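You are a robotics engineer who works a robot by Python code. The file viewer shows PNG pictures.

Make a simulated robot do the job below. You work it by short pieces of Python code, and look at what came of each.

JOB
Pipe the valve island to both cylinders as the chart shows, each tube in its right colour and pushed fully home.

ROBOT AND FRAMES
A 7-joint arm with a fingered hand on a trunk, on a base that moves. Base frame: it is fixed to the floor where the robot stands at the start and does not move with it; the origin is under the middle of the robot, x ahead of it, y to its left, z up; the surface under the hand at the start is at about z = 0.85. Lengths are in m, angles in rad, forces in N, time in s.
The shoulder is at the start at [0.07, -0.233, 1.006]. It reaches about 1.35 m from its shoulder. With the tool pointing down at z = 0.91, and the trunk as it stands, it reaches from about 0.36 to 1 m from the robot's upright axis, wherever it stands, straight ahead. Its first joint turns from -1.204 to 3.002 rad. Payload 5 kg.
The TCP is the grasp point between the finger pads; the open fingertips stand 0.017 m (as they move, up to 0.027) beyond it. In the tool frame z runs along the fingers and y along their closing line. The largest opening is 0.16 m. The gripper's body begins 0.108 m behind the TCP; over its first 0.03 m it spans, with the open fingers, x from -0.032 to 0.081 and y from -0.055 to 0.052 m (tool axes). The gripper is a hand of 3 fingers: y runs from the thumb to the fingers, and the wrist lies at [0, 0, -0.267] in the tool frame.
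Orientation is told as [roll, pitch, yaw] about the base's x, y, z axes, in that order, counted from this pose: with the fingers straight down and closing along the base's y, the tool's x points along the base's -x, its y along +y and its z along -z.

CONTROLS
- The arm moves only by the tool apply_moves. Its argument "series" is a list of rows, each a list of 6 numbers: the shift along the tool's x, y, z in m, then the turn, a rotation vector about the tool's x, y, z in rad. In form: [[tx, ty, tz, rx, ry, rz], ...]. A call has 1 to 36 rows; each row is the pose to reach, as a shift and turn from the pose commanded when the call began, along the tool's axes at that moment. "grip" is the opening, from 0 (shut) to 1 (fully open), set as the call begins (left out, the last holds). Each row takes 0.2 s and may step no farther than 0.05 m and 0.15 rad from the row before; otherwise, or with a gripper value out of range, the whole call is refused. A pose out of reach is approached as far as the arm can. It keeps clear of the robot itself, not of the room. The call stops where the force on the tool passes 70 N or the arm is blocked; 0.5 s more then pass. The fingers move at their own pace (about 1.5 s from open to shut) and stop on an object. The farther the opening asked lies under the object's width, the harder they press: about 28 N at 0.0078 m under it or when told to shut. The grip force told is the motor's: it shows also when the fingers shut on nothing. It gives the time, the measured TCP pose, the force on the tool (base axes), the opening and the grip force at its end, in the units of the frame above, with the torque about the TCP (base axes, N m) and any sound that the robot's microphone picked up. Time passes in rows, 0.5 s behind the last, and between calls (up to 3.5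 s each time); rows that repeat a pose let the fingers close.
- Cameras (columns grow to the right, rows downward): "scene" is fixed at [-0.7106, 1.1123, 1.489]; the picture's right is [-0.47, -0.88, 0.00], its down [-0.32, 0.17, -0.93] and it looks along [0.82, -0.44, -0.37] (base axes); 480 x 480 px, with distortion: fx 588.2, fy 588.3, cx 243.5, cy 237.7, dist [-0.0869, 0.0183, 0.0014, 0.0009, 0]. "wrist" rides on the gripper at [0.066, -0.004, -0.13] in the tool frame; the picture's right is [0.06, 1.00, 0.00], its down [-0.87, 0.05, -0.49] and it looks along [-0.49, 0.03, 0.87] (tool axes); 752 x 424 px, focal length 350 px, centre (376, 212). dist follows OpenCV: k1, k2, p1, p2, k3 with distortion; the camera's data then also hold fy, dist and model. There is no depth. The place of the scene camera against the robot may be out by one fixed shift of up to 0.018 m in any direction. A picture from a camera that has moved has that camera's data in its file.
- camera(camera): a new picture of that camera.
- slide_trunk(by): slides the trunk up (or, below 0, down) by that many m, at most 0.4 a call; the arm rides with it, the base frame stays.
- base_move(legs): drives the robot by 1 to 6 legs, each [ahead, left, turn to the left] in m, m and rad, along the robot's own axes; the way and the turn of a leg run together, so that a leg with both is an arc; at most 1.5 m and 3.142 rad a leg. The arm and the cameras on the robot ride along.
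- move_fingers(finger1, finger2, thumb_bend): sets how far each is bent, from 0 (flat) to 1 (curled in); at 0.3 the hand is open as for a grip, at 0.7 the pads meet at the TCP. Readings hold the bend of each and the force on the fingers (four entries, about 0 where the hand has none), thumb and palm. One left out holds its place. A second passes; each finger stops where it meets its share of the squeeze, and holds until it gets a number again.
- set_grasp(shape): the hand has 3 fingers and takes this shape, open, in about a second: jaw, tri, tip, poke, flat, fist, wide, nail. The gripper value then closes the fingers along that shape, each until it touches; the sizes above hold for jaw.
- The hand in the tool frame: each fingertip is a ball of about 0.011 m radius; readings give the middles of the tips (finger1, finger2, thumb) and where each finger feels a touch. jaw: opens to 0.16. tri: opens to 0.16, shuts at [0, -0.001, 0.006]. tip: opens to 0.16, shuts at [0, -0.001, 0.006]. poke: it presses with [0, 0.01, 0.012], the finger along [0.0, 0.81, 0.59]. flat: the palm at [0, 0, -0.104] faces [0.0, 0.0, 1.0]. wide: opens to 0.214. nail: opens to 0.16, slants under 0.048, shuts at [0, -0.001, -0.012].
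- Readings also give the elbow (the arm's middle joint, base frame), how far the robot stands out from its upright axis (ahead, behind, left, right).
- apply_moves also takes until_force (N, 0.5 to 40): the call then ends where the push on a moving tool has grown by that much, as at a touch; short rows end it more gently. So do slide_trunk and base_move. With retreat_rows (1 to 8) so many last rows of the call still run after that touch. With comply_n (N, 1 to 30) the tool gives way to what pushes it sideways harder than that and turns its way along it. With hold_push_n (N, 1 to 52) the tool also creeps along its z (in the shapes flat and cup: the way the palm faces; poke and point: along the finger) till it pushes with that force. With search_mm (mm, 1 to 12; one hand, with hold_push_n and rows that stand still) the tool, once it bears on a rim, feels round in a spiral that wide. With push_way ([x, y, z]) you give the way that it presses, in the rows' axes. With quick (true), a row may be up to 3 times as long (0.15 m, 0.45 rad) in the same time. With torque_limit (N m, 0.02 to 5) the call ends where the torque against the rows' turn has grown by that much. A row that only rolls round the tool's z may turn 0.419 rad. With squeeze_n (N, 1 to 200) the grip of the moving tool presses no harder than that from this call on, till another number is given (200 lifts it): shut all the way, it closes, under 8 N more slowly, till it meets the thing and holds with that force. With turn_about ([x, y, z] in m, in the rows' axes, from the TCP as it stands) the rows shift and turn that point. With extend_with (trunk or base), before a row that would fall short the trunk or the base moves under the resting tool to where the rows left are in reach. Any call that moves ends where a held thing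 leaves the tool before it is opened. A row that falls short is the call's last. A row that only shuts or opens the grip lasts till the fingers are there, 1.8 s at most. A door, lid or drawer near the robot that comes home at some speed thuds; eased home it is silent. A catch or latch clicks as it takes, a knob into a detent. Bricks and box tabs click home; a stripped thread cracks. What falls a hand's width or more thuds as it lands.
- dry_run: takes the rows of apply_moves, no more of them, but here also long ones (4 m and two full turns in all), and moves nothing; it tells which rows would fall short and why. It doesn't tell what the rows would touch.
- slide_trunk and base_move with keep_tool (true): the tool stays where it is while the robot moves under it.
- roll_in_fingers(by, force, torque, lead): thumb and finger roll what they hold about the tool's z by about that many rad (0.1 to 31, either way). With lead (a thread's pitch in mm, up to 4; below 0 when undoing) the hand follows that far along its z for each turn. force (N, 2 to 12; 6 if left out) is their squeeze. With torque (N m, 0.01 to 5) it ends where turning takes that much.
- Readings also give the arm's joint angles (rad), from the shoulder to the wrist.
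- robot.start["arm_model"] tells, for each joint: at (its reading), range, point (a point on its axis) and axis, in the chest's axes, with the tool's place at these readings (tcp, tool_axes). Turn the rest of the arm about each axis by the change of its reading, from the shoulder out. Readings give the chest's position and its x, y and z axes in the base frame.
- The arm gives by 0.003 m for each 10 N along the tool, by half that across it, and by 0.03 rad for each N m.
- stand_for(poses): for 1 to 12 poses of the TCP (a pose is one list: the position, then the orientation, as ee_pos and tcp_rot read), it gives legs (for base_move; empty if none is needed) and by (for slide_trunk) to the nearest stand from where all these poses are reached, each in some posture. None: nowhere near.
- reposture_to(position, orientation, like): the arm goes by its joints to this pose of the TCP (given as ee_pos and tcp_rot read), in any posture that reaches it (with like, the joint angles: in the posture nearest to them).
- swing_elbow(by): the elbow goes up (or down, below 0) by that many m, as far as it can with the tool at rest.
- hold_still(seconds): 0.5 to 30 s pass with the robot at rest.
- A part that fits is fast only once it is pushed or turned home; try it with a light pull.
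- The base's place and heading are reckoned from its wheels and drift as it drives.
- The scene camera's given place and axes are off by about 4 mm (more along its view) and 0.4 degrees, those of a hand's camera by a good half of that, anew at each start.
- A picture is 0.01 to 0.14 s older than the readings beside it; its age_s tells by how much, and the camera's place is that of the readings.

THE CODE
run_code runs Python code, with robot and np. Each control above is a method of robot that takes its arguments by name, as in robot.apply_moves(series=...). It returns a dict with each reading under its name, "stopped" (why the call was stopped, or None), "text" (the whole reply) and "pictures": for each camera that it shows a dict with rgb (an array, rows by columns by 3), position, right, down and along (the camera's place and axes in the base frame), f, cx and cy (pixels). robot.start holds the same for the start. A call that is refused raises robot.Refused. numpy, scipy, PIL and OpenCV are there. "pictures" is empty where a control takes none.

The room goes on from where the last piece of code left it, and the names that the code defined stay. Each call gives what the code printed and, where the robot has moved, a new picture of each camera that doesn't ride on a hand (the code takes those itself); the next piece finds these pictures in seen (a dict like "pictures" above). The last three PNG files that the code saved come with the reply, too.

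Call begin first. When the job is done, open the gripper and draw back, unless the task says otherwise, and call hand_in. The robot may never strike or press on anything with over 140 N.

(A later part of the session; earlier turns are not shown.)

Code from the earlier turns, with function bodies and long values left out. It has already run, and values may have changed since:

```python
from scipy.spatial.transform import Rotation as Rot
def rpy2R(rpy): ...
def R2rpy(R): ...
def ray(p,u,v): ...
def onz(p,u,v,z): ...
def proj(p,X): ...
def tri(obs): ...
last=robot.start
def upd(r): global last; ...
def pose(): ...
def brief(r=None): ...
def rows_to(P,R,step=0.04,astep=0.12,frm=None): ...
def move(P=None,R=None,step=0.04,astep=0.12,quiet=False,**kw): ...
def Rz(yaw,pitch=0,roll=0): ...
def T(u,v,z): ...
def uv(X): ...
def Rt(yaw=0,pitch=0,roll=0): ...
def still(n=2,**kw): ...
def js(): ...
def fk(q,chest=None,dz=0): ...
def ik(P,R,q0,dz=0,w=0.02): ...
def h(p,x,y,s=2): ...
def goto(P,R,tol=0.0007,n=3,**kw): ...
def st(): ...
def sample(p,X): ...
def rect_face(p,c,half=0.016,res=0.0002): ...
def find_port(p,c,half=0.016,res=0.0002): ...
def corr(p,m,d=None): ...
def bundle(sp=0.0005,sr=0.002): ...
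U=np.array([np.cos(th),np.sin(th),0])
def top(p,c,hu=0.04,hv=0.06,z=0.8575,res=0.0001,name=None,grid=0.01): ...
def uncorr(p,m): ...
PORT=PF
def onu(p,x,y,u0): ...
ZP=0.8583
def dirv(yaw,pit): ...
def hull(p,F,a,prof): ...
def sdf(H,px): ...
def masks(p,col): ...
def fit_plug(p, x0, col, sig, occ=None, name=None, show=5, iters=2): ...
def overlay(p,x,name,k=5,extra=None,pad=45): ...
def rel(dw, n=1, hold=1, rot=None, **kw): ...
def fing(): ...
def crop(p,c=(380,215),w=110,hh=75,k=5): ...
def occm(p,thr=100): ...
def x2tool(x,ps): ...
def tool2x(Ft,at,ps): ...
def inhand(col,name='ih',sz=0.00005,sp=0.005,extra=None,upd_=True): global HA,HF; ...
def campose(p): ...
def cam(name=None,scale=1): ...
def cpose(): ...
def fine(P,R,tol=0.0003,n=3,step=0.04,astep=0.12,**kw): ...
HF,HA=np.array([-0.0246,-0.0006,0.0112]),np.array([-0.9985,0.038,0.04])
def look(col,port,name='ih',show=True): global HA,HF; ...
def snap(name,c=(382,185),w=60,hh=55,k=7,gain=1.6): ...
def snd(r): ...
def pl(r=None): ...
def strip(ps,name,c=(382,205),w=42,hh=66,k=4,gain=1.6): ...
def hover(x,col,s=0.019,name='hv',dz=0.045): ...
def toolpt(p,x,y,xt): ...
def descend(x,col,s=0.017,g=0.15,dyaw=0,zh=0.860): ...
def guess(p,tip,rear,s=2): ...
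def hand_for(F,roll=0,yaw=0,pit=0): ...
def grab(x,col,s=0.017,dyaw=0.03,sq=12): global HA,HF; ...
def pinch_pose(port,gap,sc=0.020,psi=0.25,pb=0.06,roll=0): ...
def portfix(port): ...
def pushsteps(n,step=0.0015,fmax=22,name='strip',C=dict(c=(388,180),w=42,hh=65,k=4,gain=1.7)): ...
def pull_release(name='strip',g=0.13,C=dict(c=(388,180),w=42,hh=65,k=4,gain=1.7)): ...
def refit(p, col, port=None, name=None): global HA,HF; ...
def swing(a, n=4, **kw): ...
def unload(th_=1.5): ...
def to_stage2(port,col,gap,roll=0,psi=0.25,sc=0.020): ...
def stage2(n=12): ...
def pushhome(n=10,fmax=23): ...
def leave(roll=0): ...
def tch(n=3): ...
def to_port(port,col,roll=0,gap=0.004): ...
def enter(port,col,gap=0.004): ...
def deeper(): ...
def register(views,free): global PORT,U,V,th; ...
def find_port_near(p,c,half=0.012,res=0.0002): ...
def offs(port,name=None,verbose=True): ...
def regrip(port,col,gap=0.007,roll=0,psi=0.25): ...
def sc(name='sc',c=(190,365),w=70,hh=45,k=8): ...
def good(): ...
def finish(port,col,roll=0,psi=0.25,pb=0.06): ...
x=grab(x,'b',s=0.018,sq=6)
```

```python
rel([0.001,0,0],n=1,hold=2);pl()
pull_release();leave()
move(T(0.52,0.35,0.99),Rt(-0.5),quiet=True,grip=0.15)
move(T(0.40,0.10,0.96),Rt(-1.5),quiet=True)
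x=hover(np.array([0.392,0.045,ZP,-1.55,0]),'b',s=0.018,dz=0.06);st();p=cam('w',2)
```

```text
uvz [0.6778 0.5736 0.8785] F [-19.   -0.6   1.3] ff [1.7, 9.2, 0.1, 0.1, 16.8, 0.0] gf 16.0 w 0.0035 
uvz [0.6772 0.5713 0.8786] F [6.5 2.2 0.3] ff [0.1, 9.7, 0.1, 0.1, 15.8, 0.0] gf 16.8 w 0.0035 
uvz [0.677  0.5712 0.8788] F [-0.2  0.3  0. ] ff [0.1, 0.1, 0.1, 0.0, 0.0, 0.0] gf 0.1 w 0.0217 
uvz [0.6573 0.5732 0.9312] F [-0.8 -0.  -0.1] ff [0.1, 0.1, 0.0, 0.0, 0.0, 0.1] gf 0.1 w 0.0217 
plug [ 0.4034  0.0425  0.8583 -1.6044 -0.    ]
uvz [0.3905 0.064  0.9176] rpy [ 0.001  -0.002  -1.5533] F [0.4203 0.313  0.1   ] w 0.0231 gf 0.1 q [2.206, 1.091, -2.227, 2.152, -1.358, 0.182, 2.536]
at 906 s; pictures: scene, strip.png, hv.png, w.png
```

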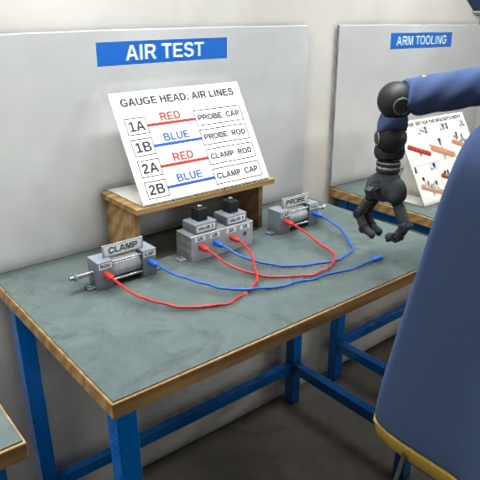

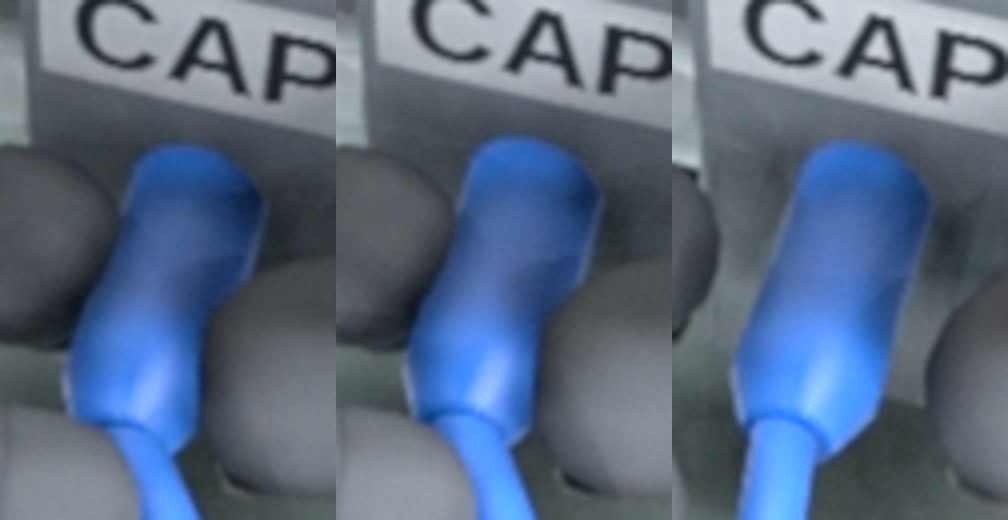

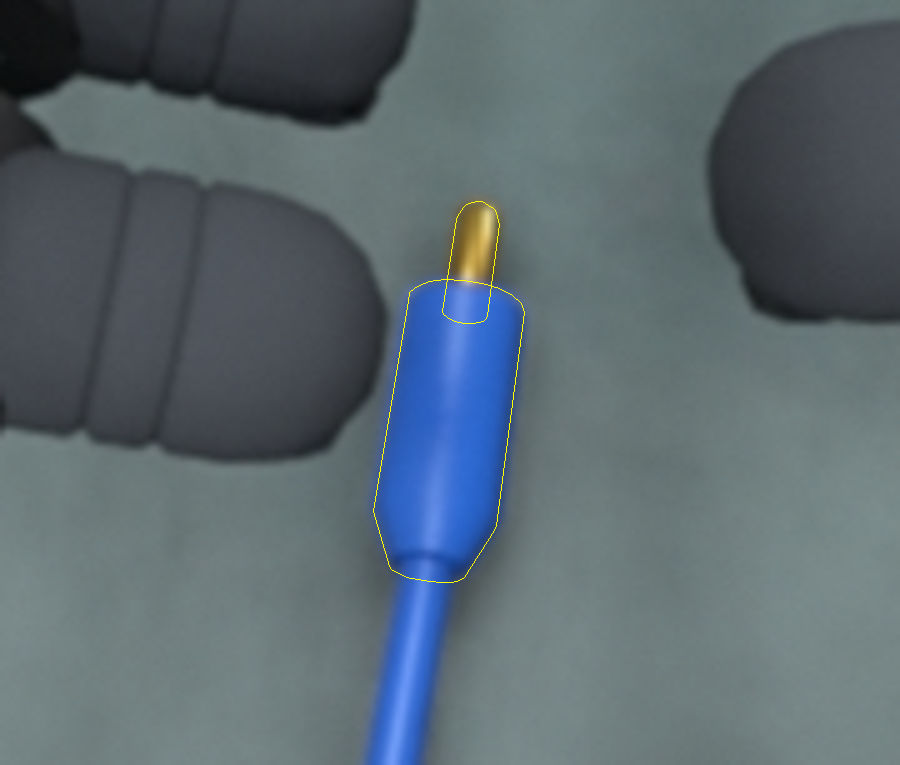

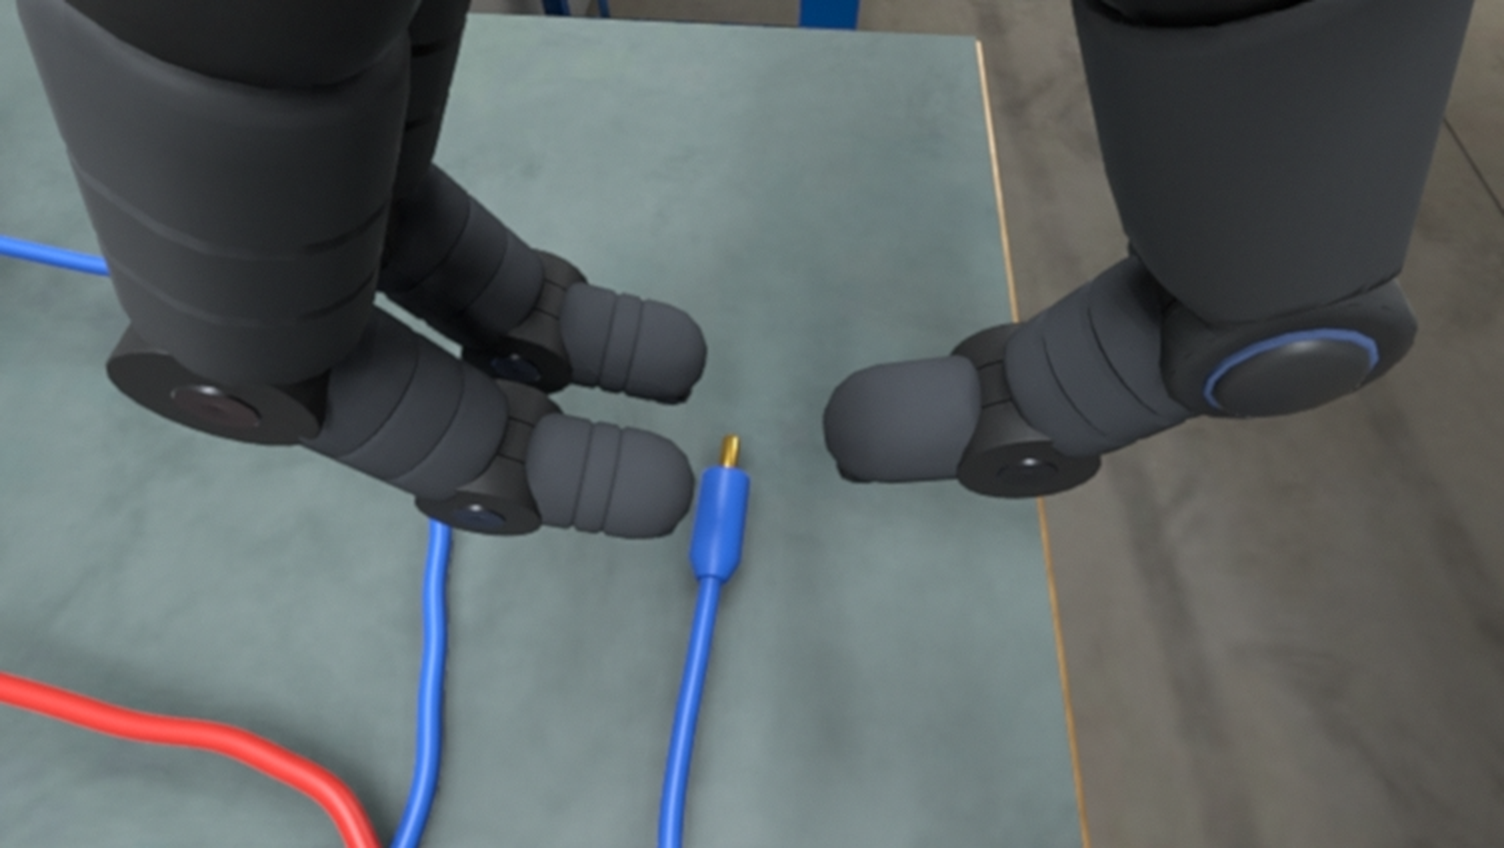

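```python
x=grab(x,'b',s=0.018,sq=6);HM=HF-0.015*HA
print('good',good())
if good():
    rel([0,0,0.07],n=4,hold=0)
    move(T(0.54,0.15,0.93),Rt(-1.0),step=0.025,astep=0.1,quiet=True);pl()
    move(T(0.60,0.235,0.91),Rot.from_rotvec(U*0.3).as_matrix()@Rt(-0.4),step=0.02,astep=0.1,quiet=True);pl()
    to_port('B2','b',roll=0.35);st()
```

```text
corr [ 2.9323  0.0894 -0.2035 -0.4905  4.4013  2.2956]
corr [-0.8972  0.175   1.0369  4.508  -1.5597  3.136 ]
uvz [0.4034 0.0616 0.8488] F [-0.   0.3  0.9] ff [0.0, 0.0, 0.1, 0.0, 0.7, 0.0] gf 0.0 w 0.0236 
tool F [-17.0944  -1.1644 -10.3644]
uvz [0.4035 0.0615 0.8474] F [0.1 0.3 2.7] ff [3.5, 2.1, 0.1, 0.0, 4.3, 0.0] gf 5.0 w 0.0105 
on bench [-18.0069  -1.8847  -9.6857] [-0.9944 -0.1058  0.0036]
uvz [0.4032 0.0613 0.8564] F [ 0.   0.  -0.6] ff [1.7, 2.3, 0.0, 0.0, 4.0, 0.1] gf 6.0 w 0.0097 
tips [[0.0146, 0.0142, -0.0126], [-0.0149, 0.0145, -0.012], [0.001, -0.0175, -0.0143]] ff [1.7, 2.3, 0.0, 0.0, 4.0, 0.1] bend [0.73, 0.73, 0.58] w 0.0097 gf 6.0
[[0.0125, 0.006, -0.0108], [-0.0141, 0.0051, -0.0114], [-0.0011, -0.0064, -0.0101]]
plug x [ 0.4023  0.0425  0.8637 -1.6957 -0.0002] | tool F [-18.255   -1.9882  -8.9994] yaw -0.110 pitch -0.004
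good True
uvz [0.5392 0.1517 0.9297] F [-0.5  0.2  0. ] ff [1.5, 2.4, 0.1, 0.1, 3.8, 0.0] gf 5.8 w 0.0096 
uvz [0.6014 0.2338 0.9103] F [ 0.  -0.4 -0.3] ff [1.4, 2.3, 0.0, 0.1, 3.8, 0.1] gf 5.5 w 0.0096 
uvz [0.6516 0.2715 0.8806] F [ 0.5  0.3 -0.3] ff [1.5, 2.0, 0.0, 0.1, 3.1, 0.1] gf 4.1 w 0.0087 
[[0.0118, 0.0061, -0.0098], [-0.0143, 0.0046, -0.0116], [-0.0008, -0.0078, -0.0096]]
q 0.93/0.89 [ 0.2 -0.7] tip-port mm [-19.   -0.4  -0.6] axis [ 1.     0.004 -0.003]
mid [-3.3731 -0.5449 -9.0866] yaw -0.122 pitch 0.000 tip [-32.1592  -4.0606  -9.099 ]
uvz [0.6516 0.2715 0.8806] rpy [ 0.352  -0.04    0.1057] F [ 0.4713  0.3129 -0.3   ] w 0.0087 gf 4.1 q [1.934, 0.672, -2.162, 1.574, -0.906, 0.489, 0.869]
at 925 s; pictures: scene, ih.png, rf.png, w.png
```

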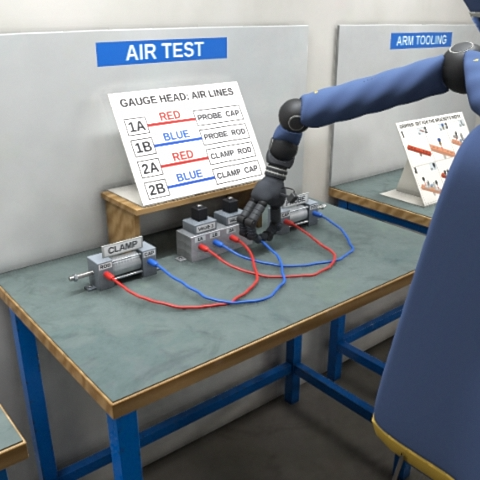

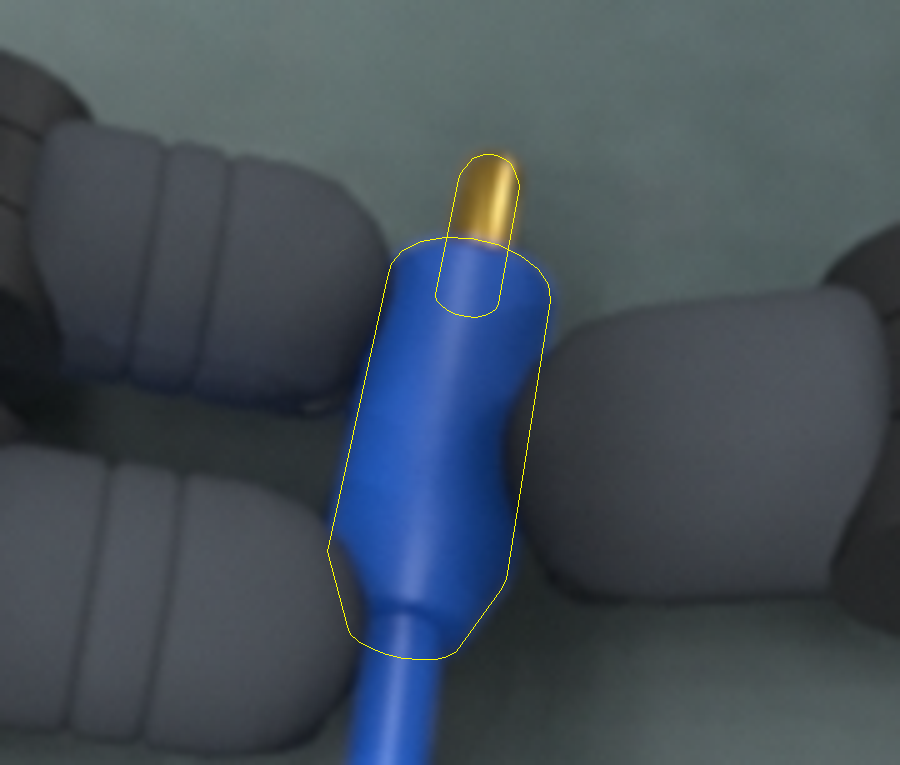

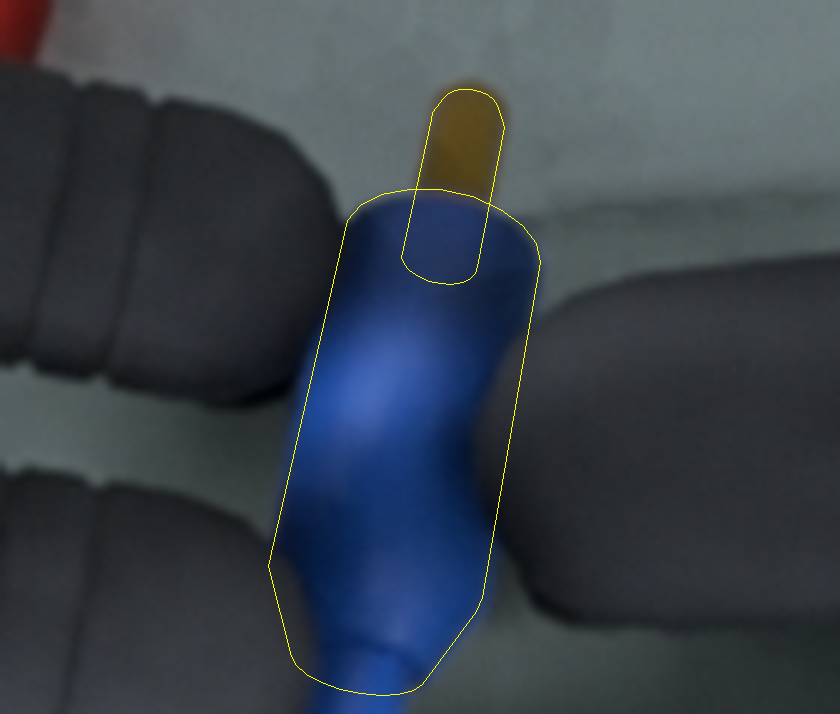

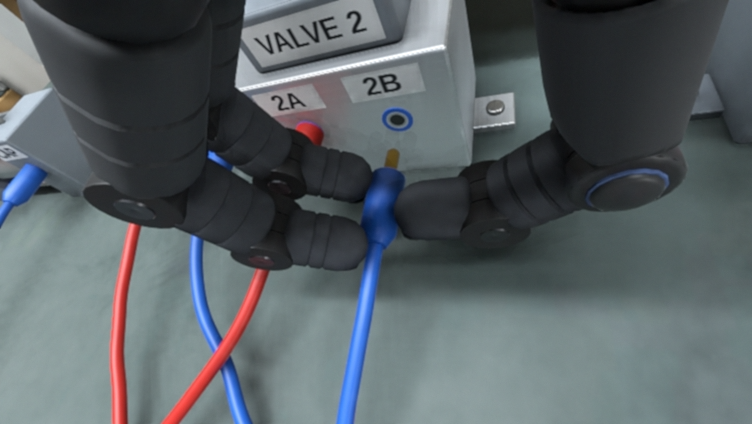

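```python
enter('B2','b')
```

```text
q 0.93/0.89 [ 0.2 -0.7] tip-port mm [-18.9  -0.9  -0.6] axis [ 1.    -0.009 -0.003]
q 0.91/0.72 [-0.1 -0.3] tip-port mm [-4.7 -0.2  1. ] axis [ 1.    -0.01  -0.003]
q 0.92/0.72 [ 0.2 -0.6] tip-port mm [-4.7 -0.8  0.6] axis [ 1.    -0.008 -0.003]
uvz [0.6692 0.2728 0.8785] F [-1.9  0.2 -0. ] ff [2.5, 2.9, 0.0, 0.0, 4.9, 0.1] gf 5.9 w 0.0079 
q 0.87/0.60 [-0.1 -0.3] tip-port mm [-0.5  0.6 -1.4] axis [ 1.    -0.011 -0.003]
uvz [0.6697 0.2727 0.8787] F [-5.1  0.3 -0.2] ff [3.0, 3.0, 0.0, 0.0, 5.0, 0.0] gf 6.3 w 0.0079 
uvz [0.671  0.2723 0.8793] F [-6.   0.4 -0.2] ff [3.4, 2.9, 0.1, 0.0, 5.0, 0.0] gf 5.8 w 0.0079 
[[0.0117, 0.0065, -0.0088], [-0.0145, 0.0052, -0.0108], [-0.0008, -0.0069, -0.0097]]
at 933 s; pictures: scene, strip.png
```

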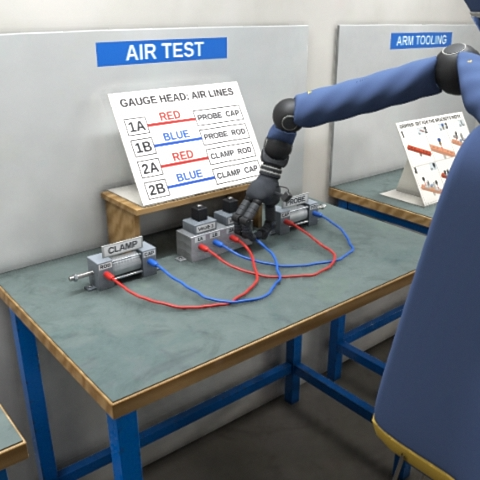

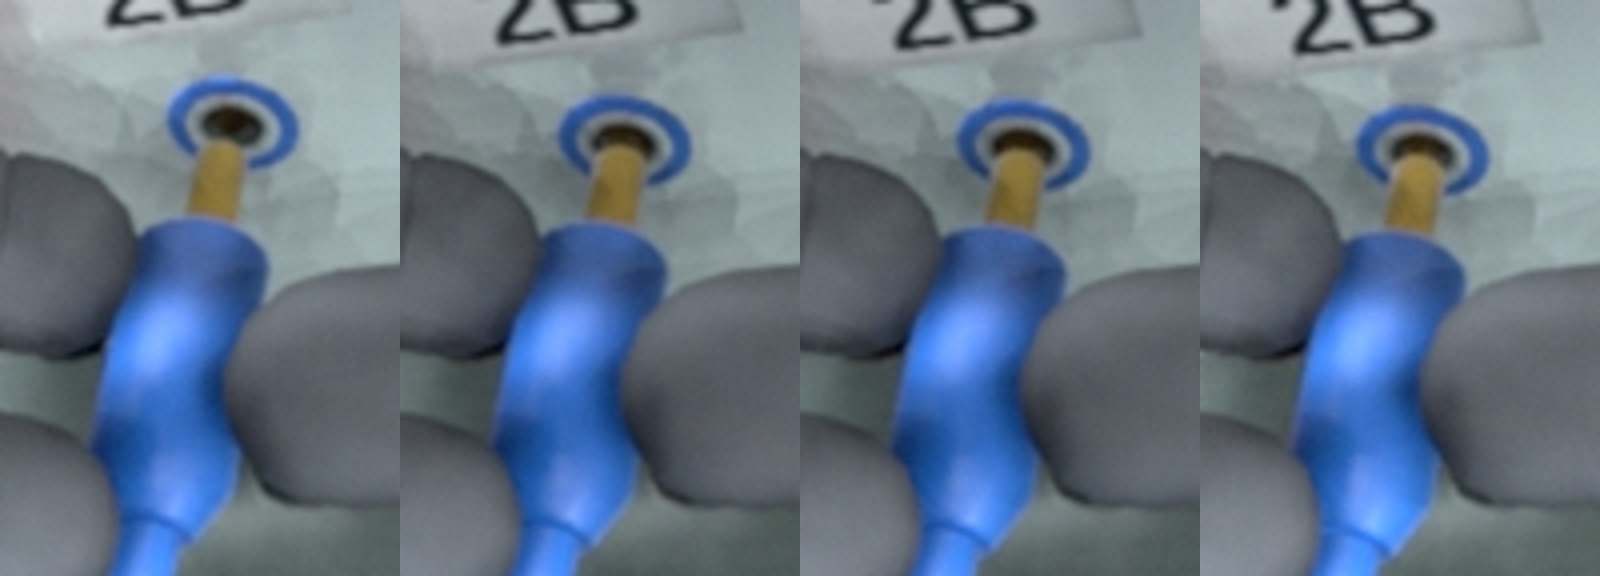

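```python
unload(0.8);rel([-0.002,0,0],n=1,hold=1)
rel([0,-0.0007,0.0016],n=1,hold=2);ps=[cam()];offs('B2')
r=rel([0.007,0,0],n=11,hold=0,until_force=3);still(2);pl();ps.append(cam());offs('B2')
strip(ps,'strip',c=(388,185),w=50,hh=72,k=5,gain=1.7)
```

```text
uvz [0.6703 0.2718 0.8793] F [-0.   0.1 -0.4] ff [1.7, 2.4, 0.0, 0.0, 4.2, 0.1] gf 4.6 w 0.0072 
q 0.90/0.72 [-0.1 -0.3] tip-port mm [-1.8  0.2 -0.3] axis [ 1.    -0.01  -0.002]
uvz [0.6754 0.272  0.8811] F [-3.1  0.2 -0.3] ff [2.7, 2.9, 0.0, 0.0, 5.2, 0.1] gf 6.4 w 0.0071 
q 0.82/0.38 [-0.4  0. ] tip-port mm [4.6 0.2 0.7] axis [ 1.    -0.008 -0.002]
at 939 s; pictures: scene, strip.png
```

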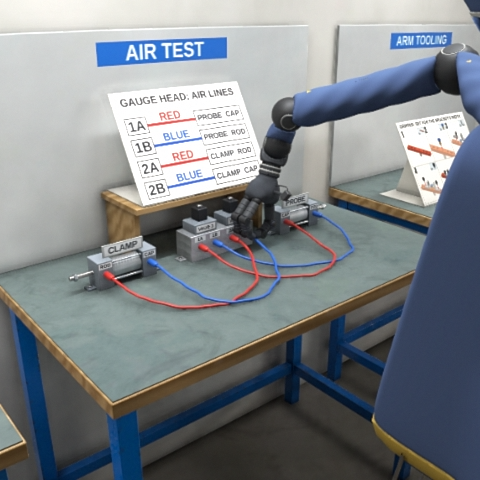

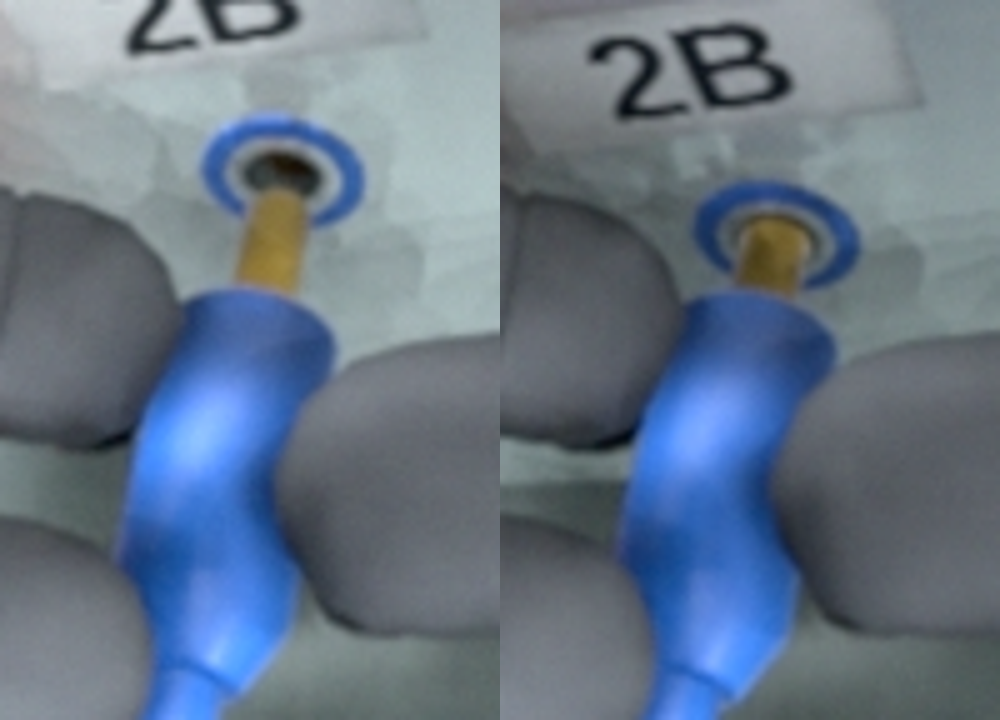

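```python
ps=[]
for i in range(4):
    F=uv(last.get('mean force',last['wrist_force']))
    if F[0]<-6: break
    r=rel([0.0014,np.clip(F[1]*0.0002,-0.0005,0.0005),np.clip(F[2]*0.0002,-0.0005,0.0005)],n=2,hold=2);pl();ps.append(cam())
print(last.get('touch'));offs('B2')
strip(ps,'strip',c=(388,185),w=50,hh=72,k=4,gain=1.7)
```

```text
uvz [0.6758 0.2706 0.8819] F [-3.8 -0.2 -0.5] ff [2.8, 2.9, 0.1, 0.0, 5.1, 0.0] gf 6.1 w 0.0073 
uvz [0.6767 0.2719 0.8803] F [-5.3  0.3  0.7] ff [3.1, 3.9, 0.1, 0.0, 5.2, 0.0] gf 5.7 w 0.0072 
uvz [0.6771 0.2719 0.8801] F [-5.6  0.8  1.1] ff [3.2, 4.1, 0.0, 0.1, 5.3, 0.1] gf 5.7 w 0.0072 
uvz [0.6791 0.2715 0.8836] F [-7.3  1.1  1.1] ff [4.2, 4.1, 0.0, 0.0, 5.7, 0.0] gf 6.2 w 0.0073 
[[0.0105, 0.0067, -0.007], [-0.0149, 0.0057, -0.0094], [-0.0008, -0.0069, -0.0096]]
q 0.80/0.34 [-0.6 -0.2] tip-port mm [ 7.9 -0.7  1.3] axis [ 1.    -0.009 -0.001]
at 942 s; pictures: scene, strip.png
```

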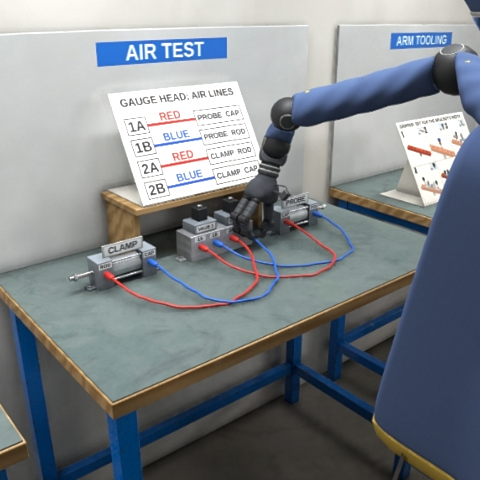

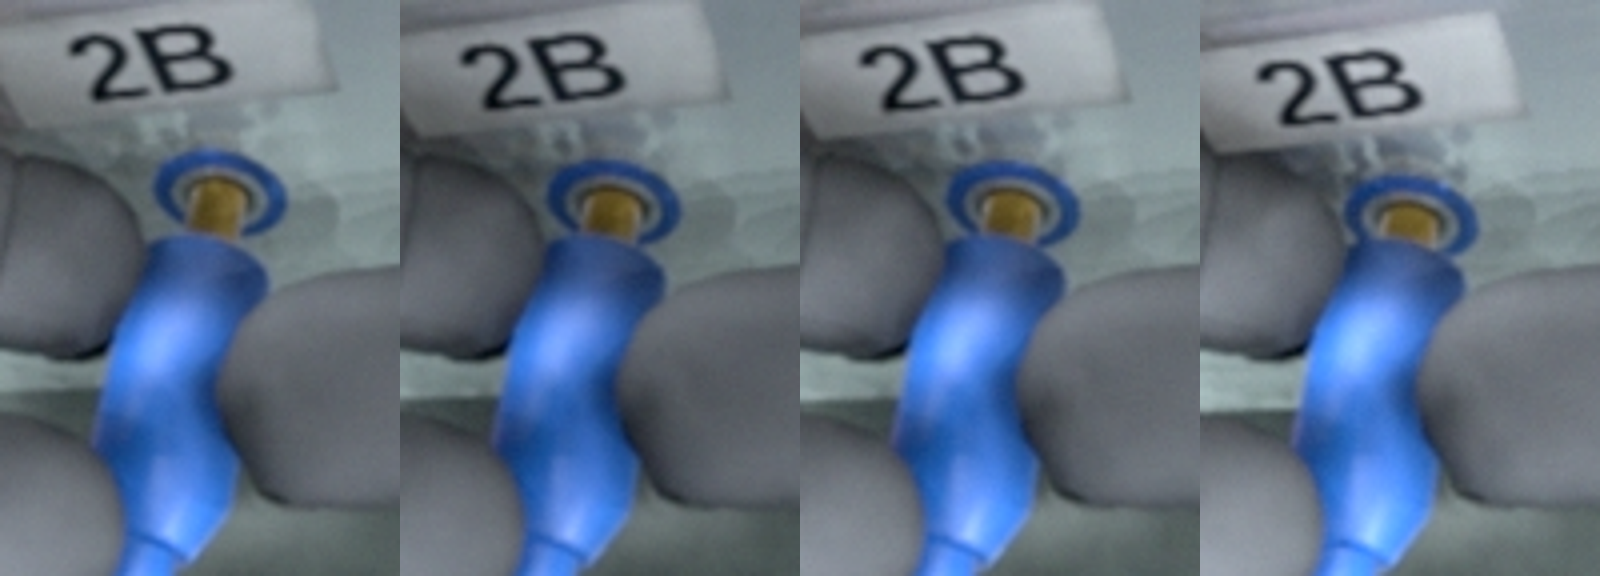

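```python
rel([0.0006,0,0.0008],hold=2);pl()
x=regrip('B2','b',gap=0.0083,roll=0.35,psi=0.23)
```

```text
uvz [0.6793 0.2717 0.8838] F [-8.6 -0.3  0.8] ff [4.5, 3.9, 0.1, 0.0, 6.0, 0.1] gf 6.2 w 0.0072 
uvz [0.6797 0.2727 0.882 ] F [-0.4 -1.7  1. ] ff [2.7, 3.0, 0.0, 0.0, 7.1, 0.0] gf 5.9 w 0.0073 
uvz [0.6793 0.2731 0.8815] F [ 0.2 -0.6  0.6] ff [0.1, 0.0, 0.0, 0.0, 0.0, 0.1] gf 0.1 w 0.0201 
uvz [0.6668 0.2699 0.8792] F [0.2 0.1 0.1] ff [0.0, 0.0, 0.0, 0.1, 0.1, 0.1] gf 0.2 w 0.0201 
plug [ 0.6959  0.2691  0.889  -0.0024 -0.    ] gap 0.007081229700423797 tool [-28.8168  -4.3089  -8.1341] [-0.9726 -0.2259  0.054 ] pinch pt [-9.3639  0.2096 -9.2144]
at 949 s; pictures: scene, rg.png
```

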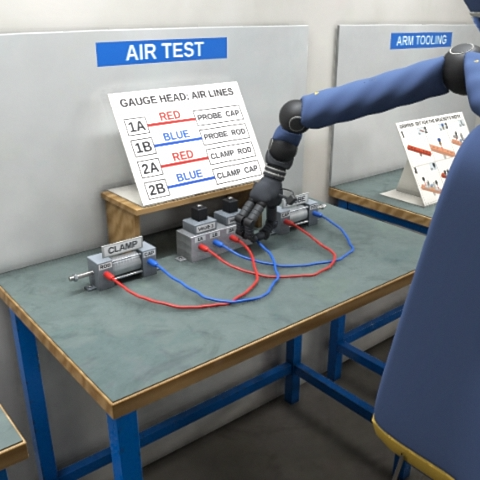

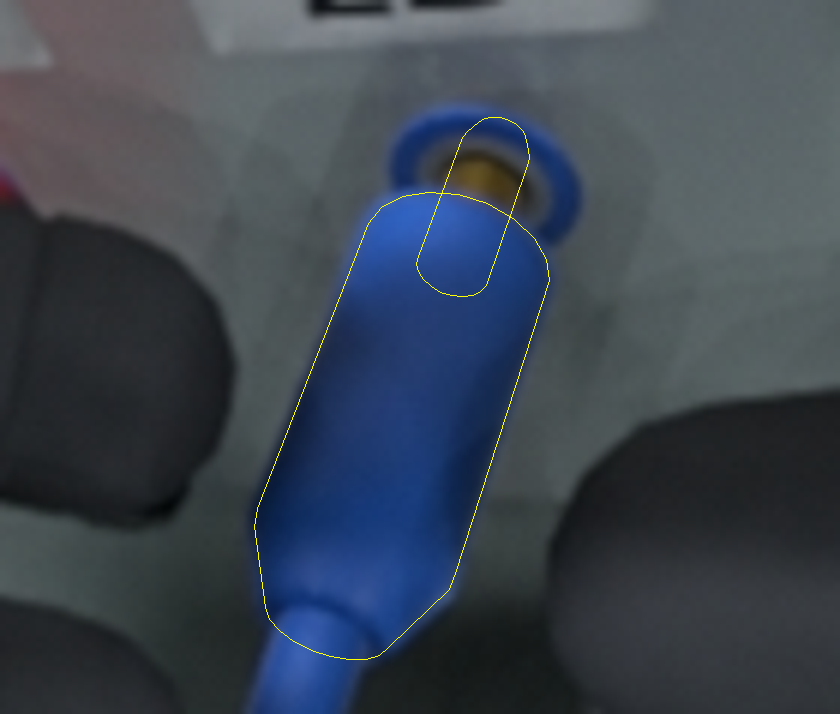

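```python
rel([0.0003,0.0005,-0.0014],hold=1)
st()
cam('w',2)
import inspect
```

```text
uvz [0.6675 0.2708 0.8786] rpy [ 0.329  -0.13    0.1937] F [0.5693 0.2931 0.    ] w 0.0201 gf 0.0 q [1.925, 0.674, -2.157, 1.573, -0.878, 0.436, 0.763]
at 950 s; pictures: scene, w.png
```

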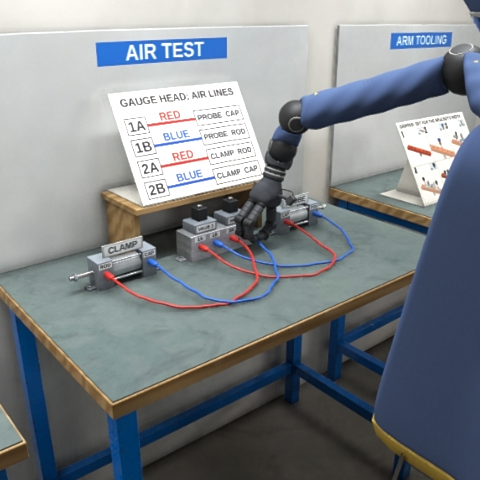

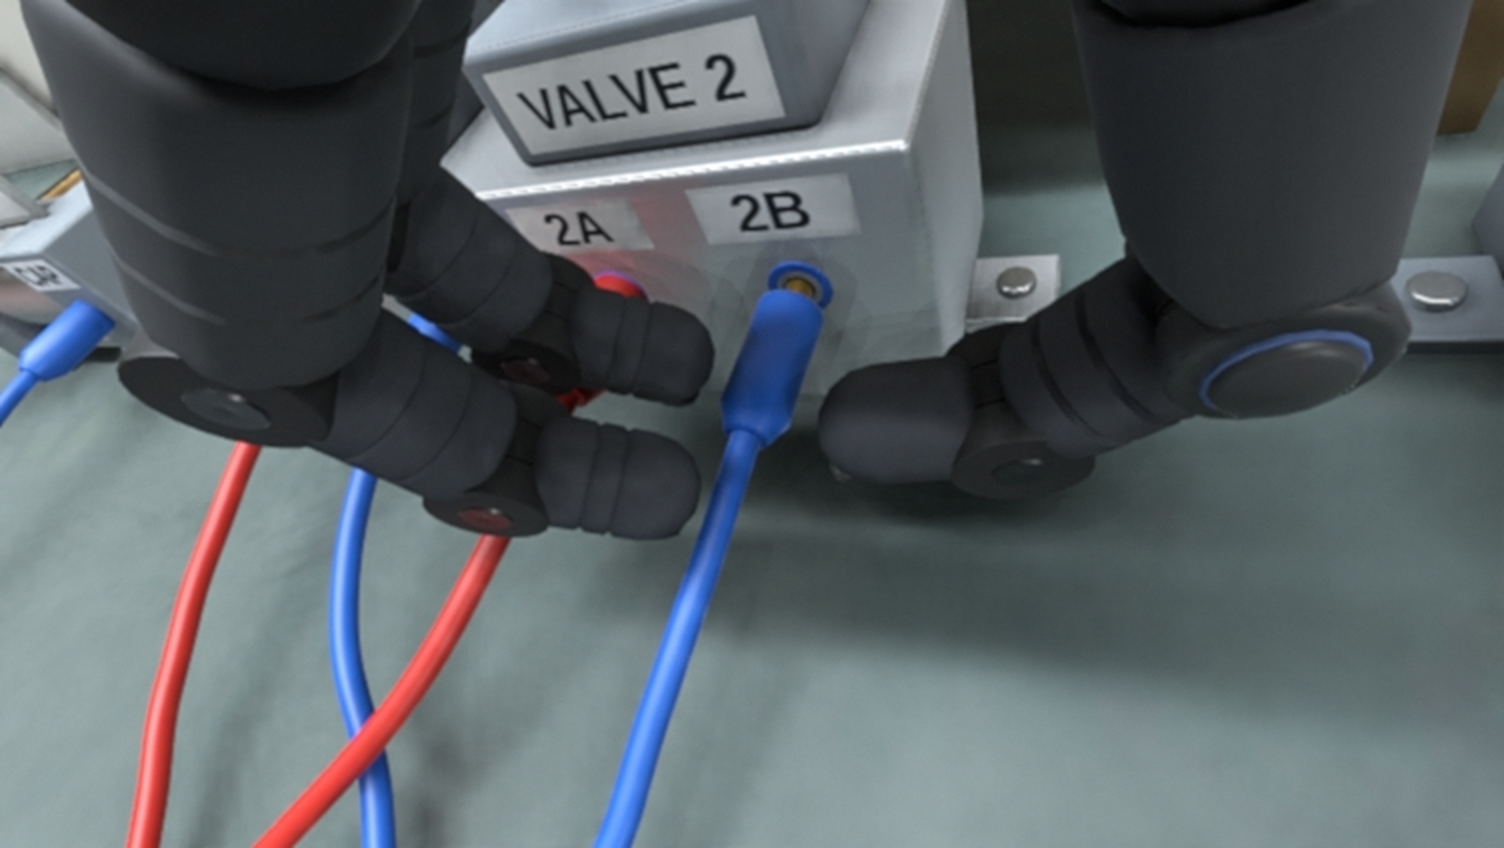

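```python
p=cam('rg',0)
x=fit_plug(p,np.r_[PORT['B2']-[0.007,0,0],0,0],'blue' if 'blue' in str(inspect.getsource(fit_plug)) else 'b',[0.01,0.01,1e-5,1,1e-4],occ=occm(p,70)) if False else None
still(5,grip=0.0,squeeze_n=16);pl()
cam('w',2)
```

```text
uvz [0.6674 0.2704 0.8784] F [-1.3  0.1  0.2] ff [0.0, 6.6, 0.0, 0.0, 14.0, 0.1] gf 16.2 w 0.0035
at 952 s; pictures: scene, w.png
```

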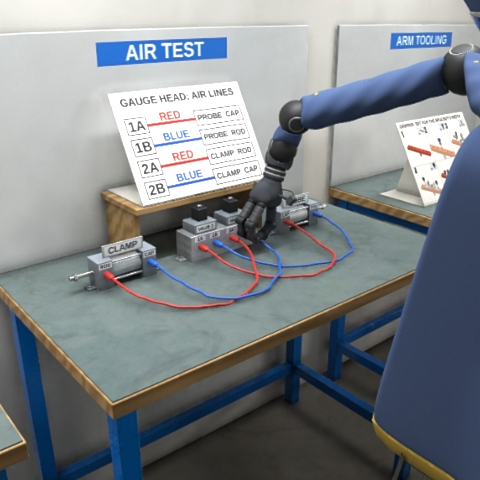

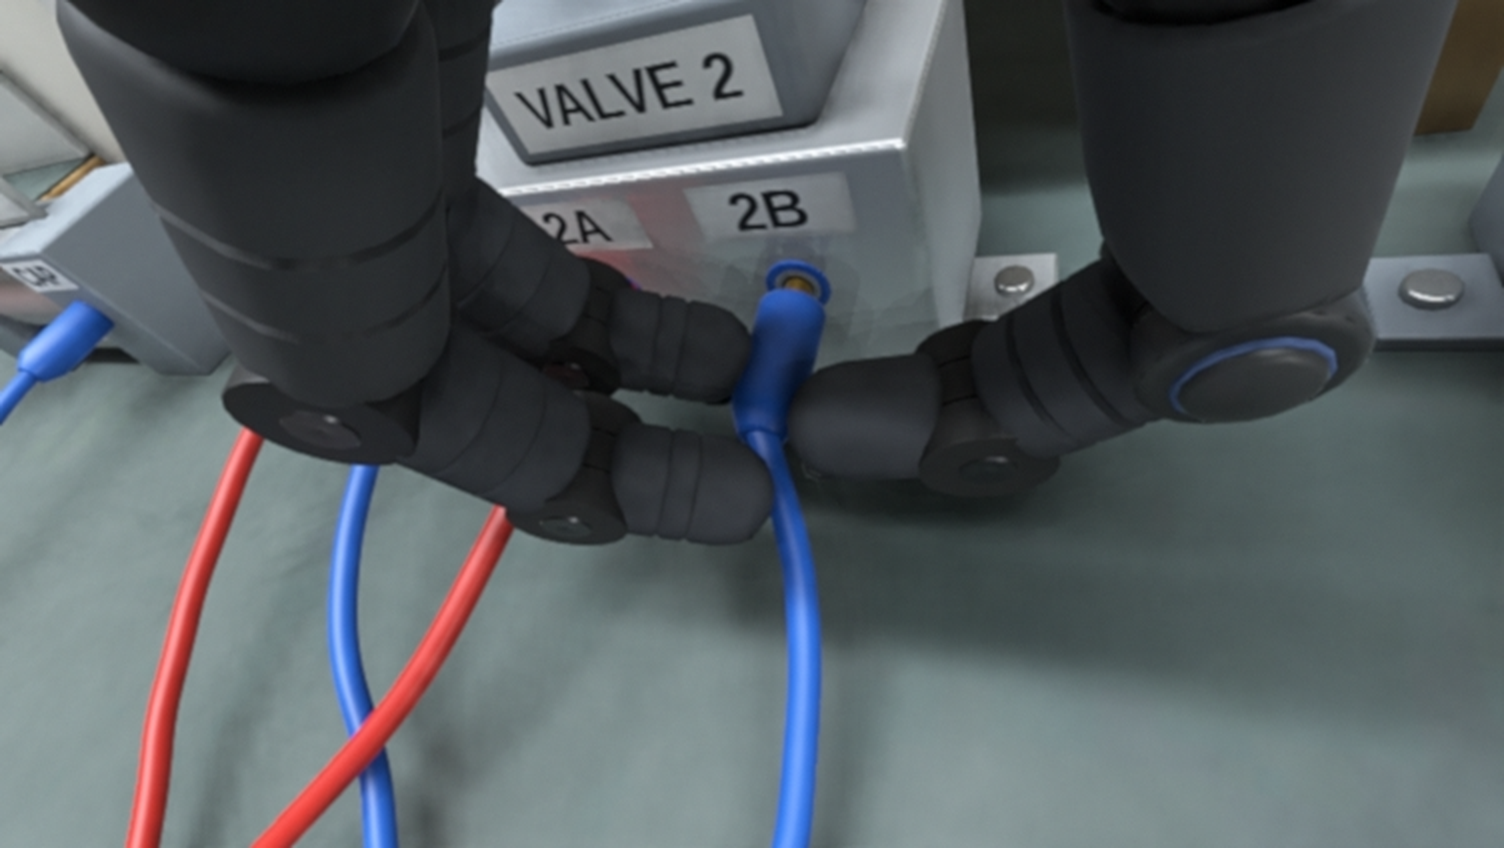

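```python
ok=pushhome(15)
```

```text
uvz [0.6676 0.2702 0.8785] F [-5.1 -0.6  1.5] ff [0.0, 8.6, 0.1, 0.0, 15.5, 0.0] gf 16.0 w 0.0023 
uvz [0.6677 0.2703 0.8762] F [-9.8 -0.3  1.7] ff [0.0, 9.3, 0.0, 0.0, 15.7, 0.0] gf 16.5 w 0.0023 
uvz [0.668  0.27   0.8766] F [-12.9   0.2   0.8] ff [0.0, 9.2, 0.1, 0.1, 15.4, 0.0] gf 16.1 w 0.0023 
uvz [0.6691 0.2704 0.8785] F [-15.7  -0.8   0.8] ff [0.1, 8.9, 0.0, 0.1, 15.9, 0.0] gf 15.9 w 0.0023 
uvz [0.6684 0.2694 0.8771] F [-15.4  -1.2   1.6] ff [0.0, 9.0, 0.1, 0.0, 16.5, 0.0] gf 15.7 w 0.0024 
uvz [0.6712 0.2708 0.8782] F [-17.9  -1.3   1.1] ff [0.0, 8.6, 0.1, 0.0, 16.2, 0.0] gf 16.0 w 0.0024 
uvz [0.6758 0.2696 0.879 ] F [-13.1  -0.7   1.4] ff [0.1, 8.0, 0.0, 0.1, 15.6, 0.1] gf 15.6 w 0.0023 
    ['heard: snap']
uvz [0.676  0.2694 0.8794] F [-14.1   0.7   0.5] ff [0.0, 8.1, 0.1, 0.1, 14.5, 0.0] gf 15.5 w 0.0023 
uvz [0.6754 0.2697 0.8782] F [-17.7   0.6   1. ] ff [0.1, 8.2, 0.0, 0.1, 14.5, 0.0] gf 16.1 w 0.0023 
snap True [None, [-0.014, 0.0051, -0.0111], [-0.0015, -0.0068, -0.0115]]
at 961 s; pictures: scene, strip.png
```

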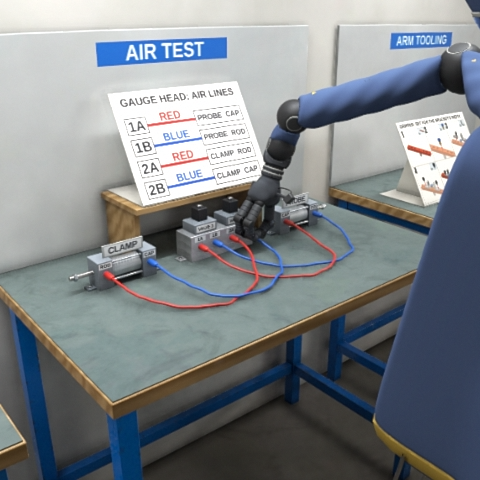

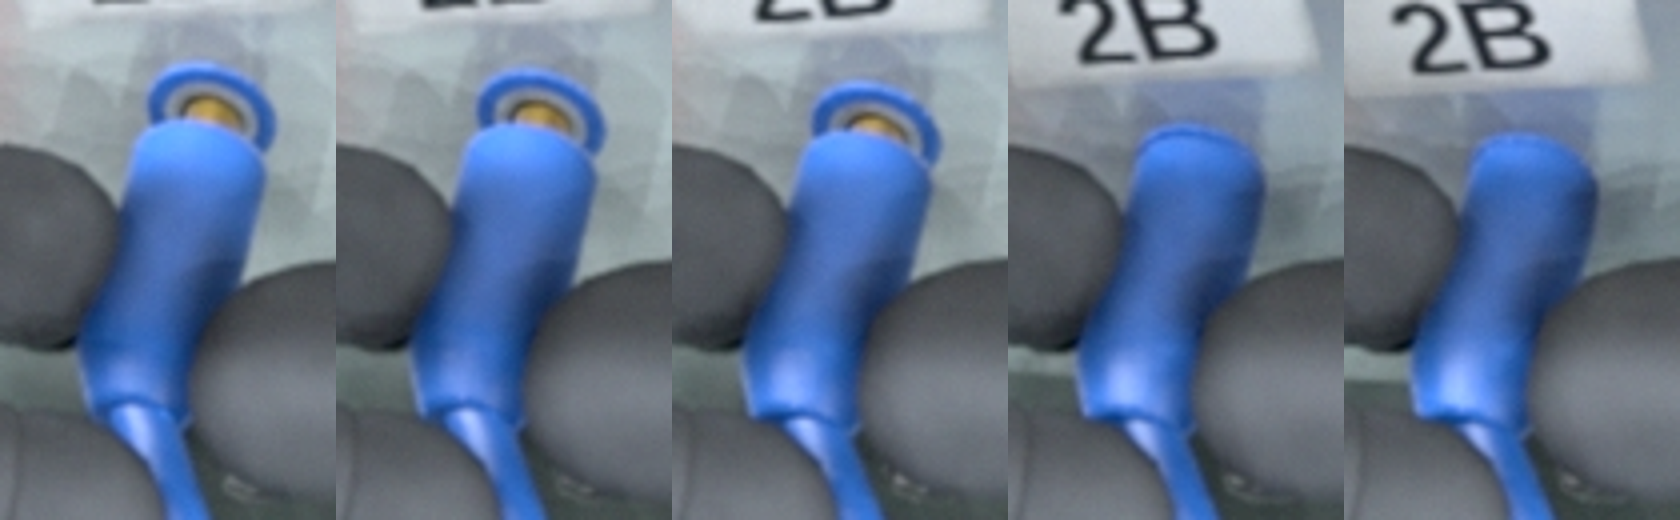

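```python
rel([0.001,0,0],n=1,hold=2);pl()
pull_release(); leave(0.35)
cam('w',2)
```

```text
uvz [0.6754 0.2697 0.8782] F [-19.2   0.2   1. ] ff [0.0, 8.1, 0.0, 0.0, 14.4, 0.0] gf 16.2 w 0.0023 
uvz [0.675  0.2706 0.8782] F [3.9 1.3 2.2] ff [0.1, 7.9, 0.0, 0.0, 14.1, 0.1] gf 15.9 w 0.0022 
uvz [0.674  0.2703 0.8792] F [0.5 0.  0.4] ff [0.0, 0.1, 0.1, 0.0, 0.0, 0.1] gf 0.0 w 0.0212 
uvz [0.654  0.2519 0.9288] F [ 0.1  0.5 -0.1] ff [0.0, 0.1, 0.0, 0.0, 0.2, 0.0] gf 0.0 w 0.0212
at 969 s; pictures: scene, strip.png, w.png
```

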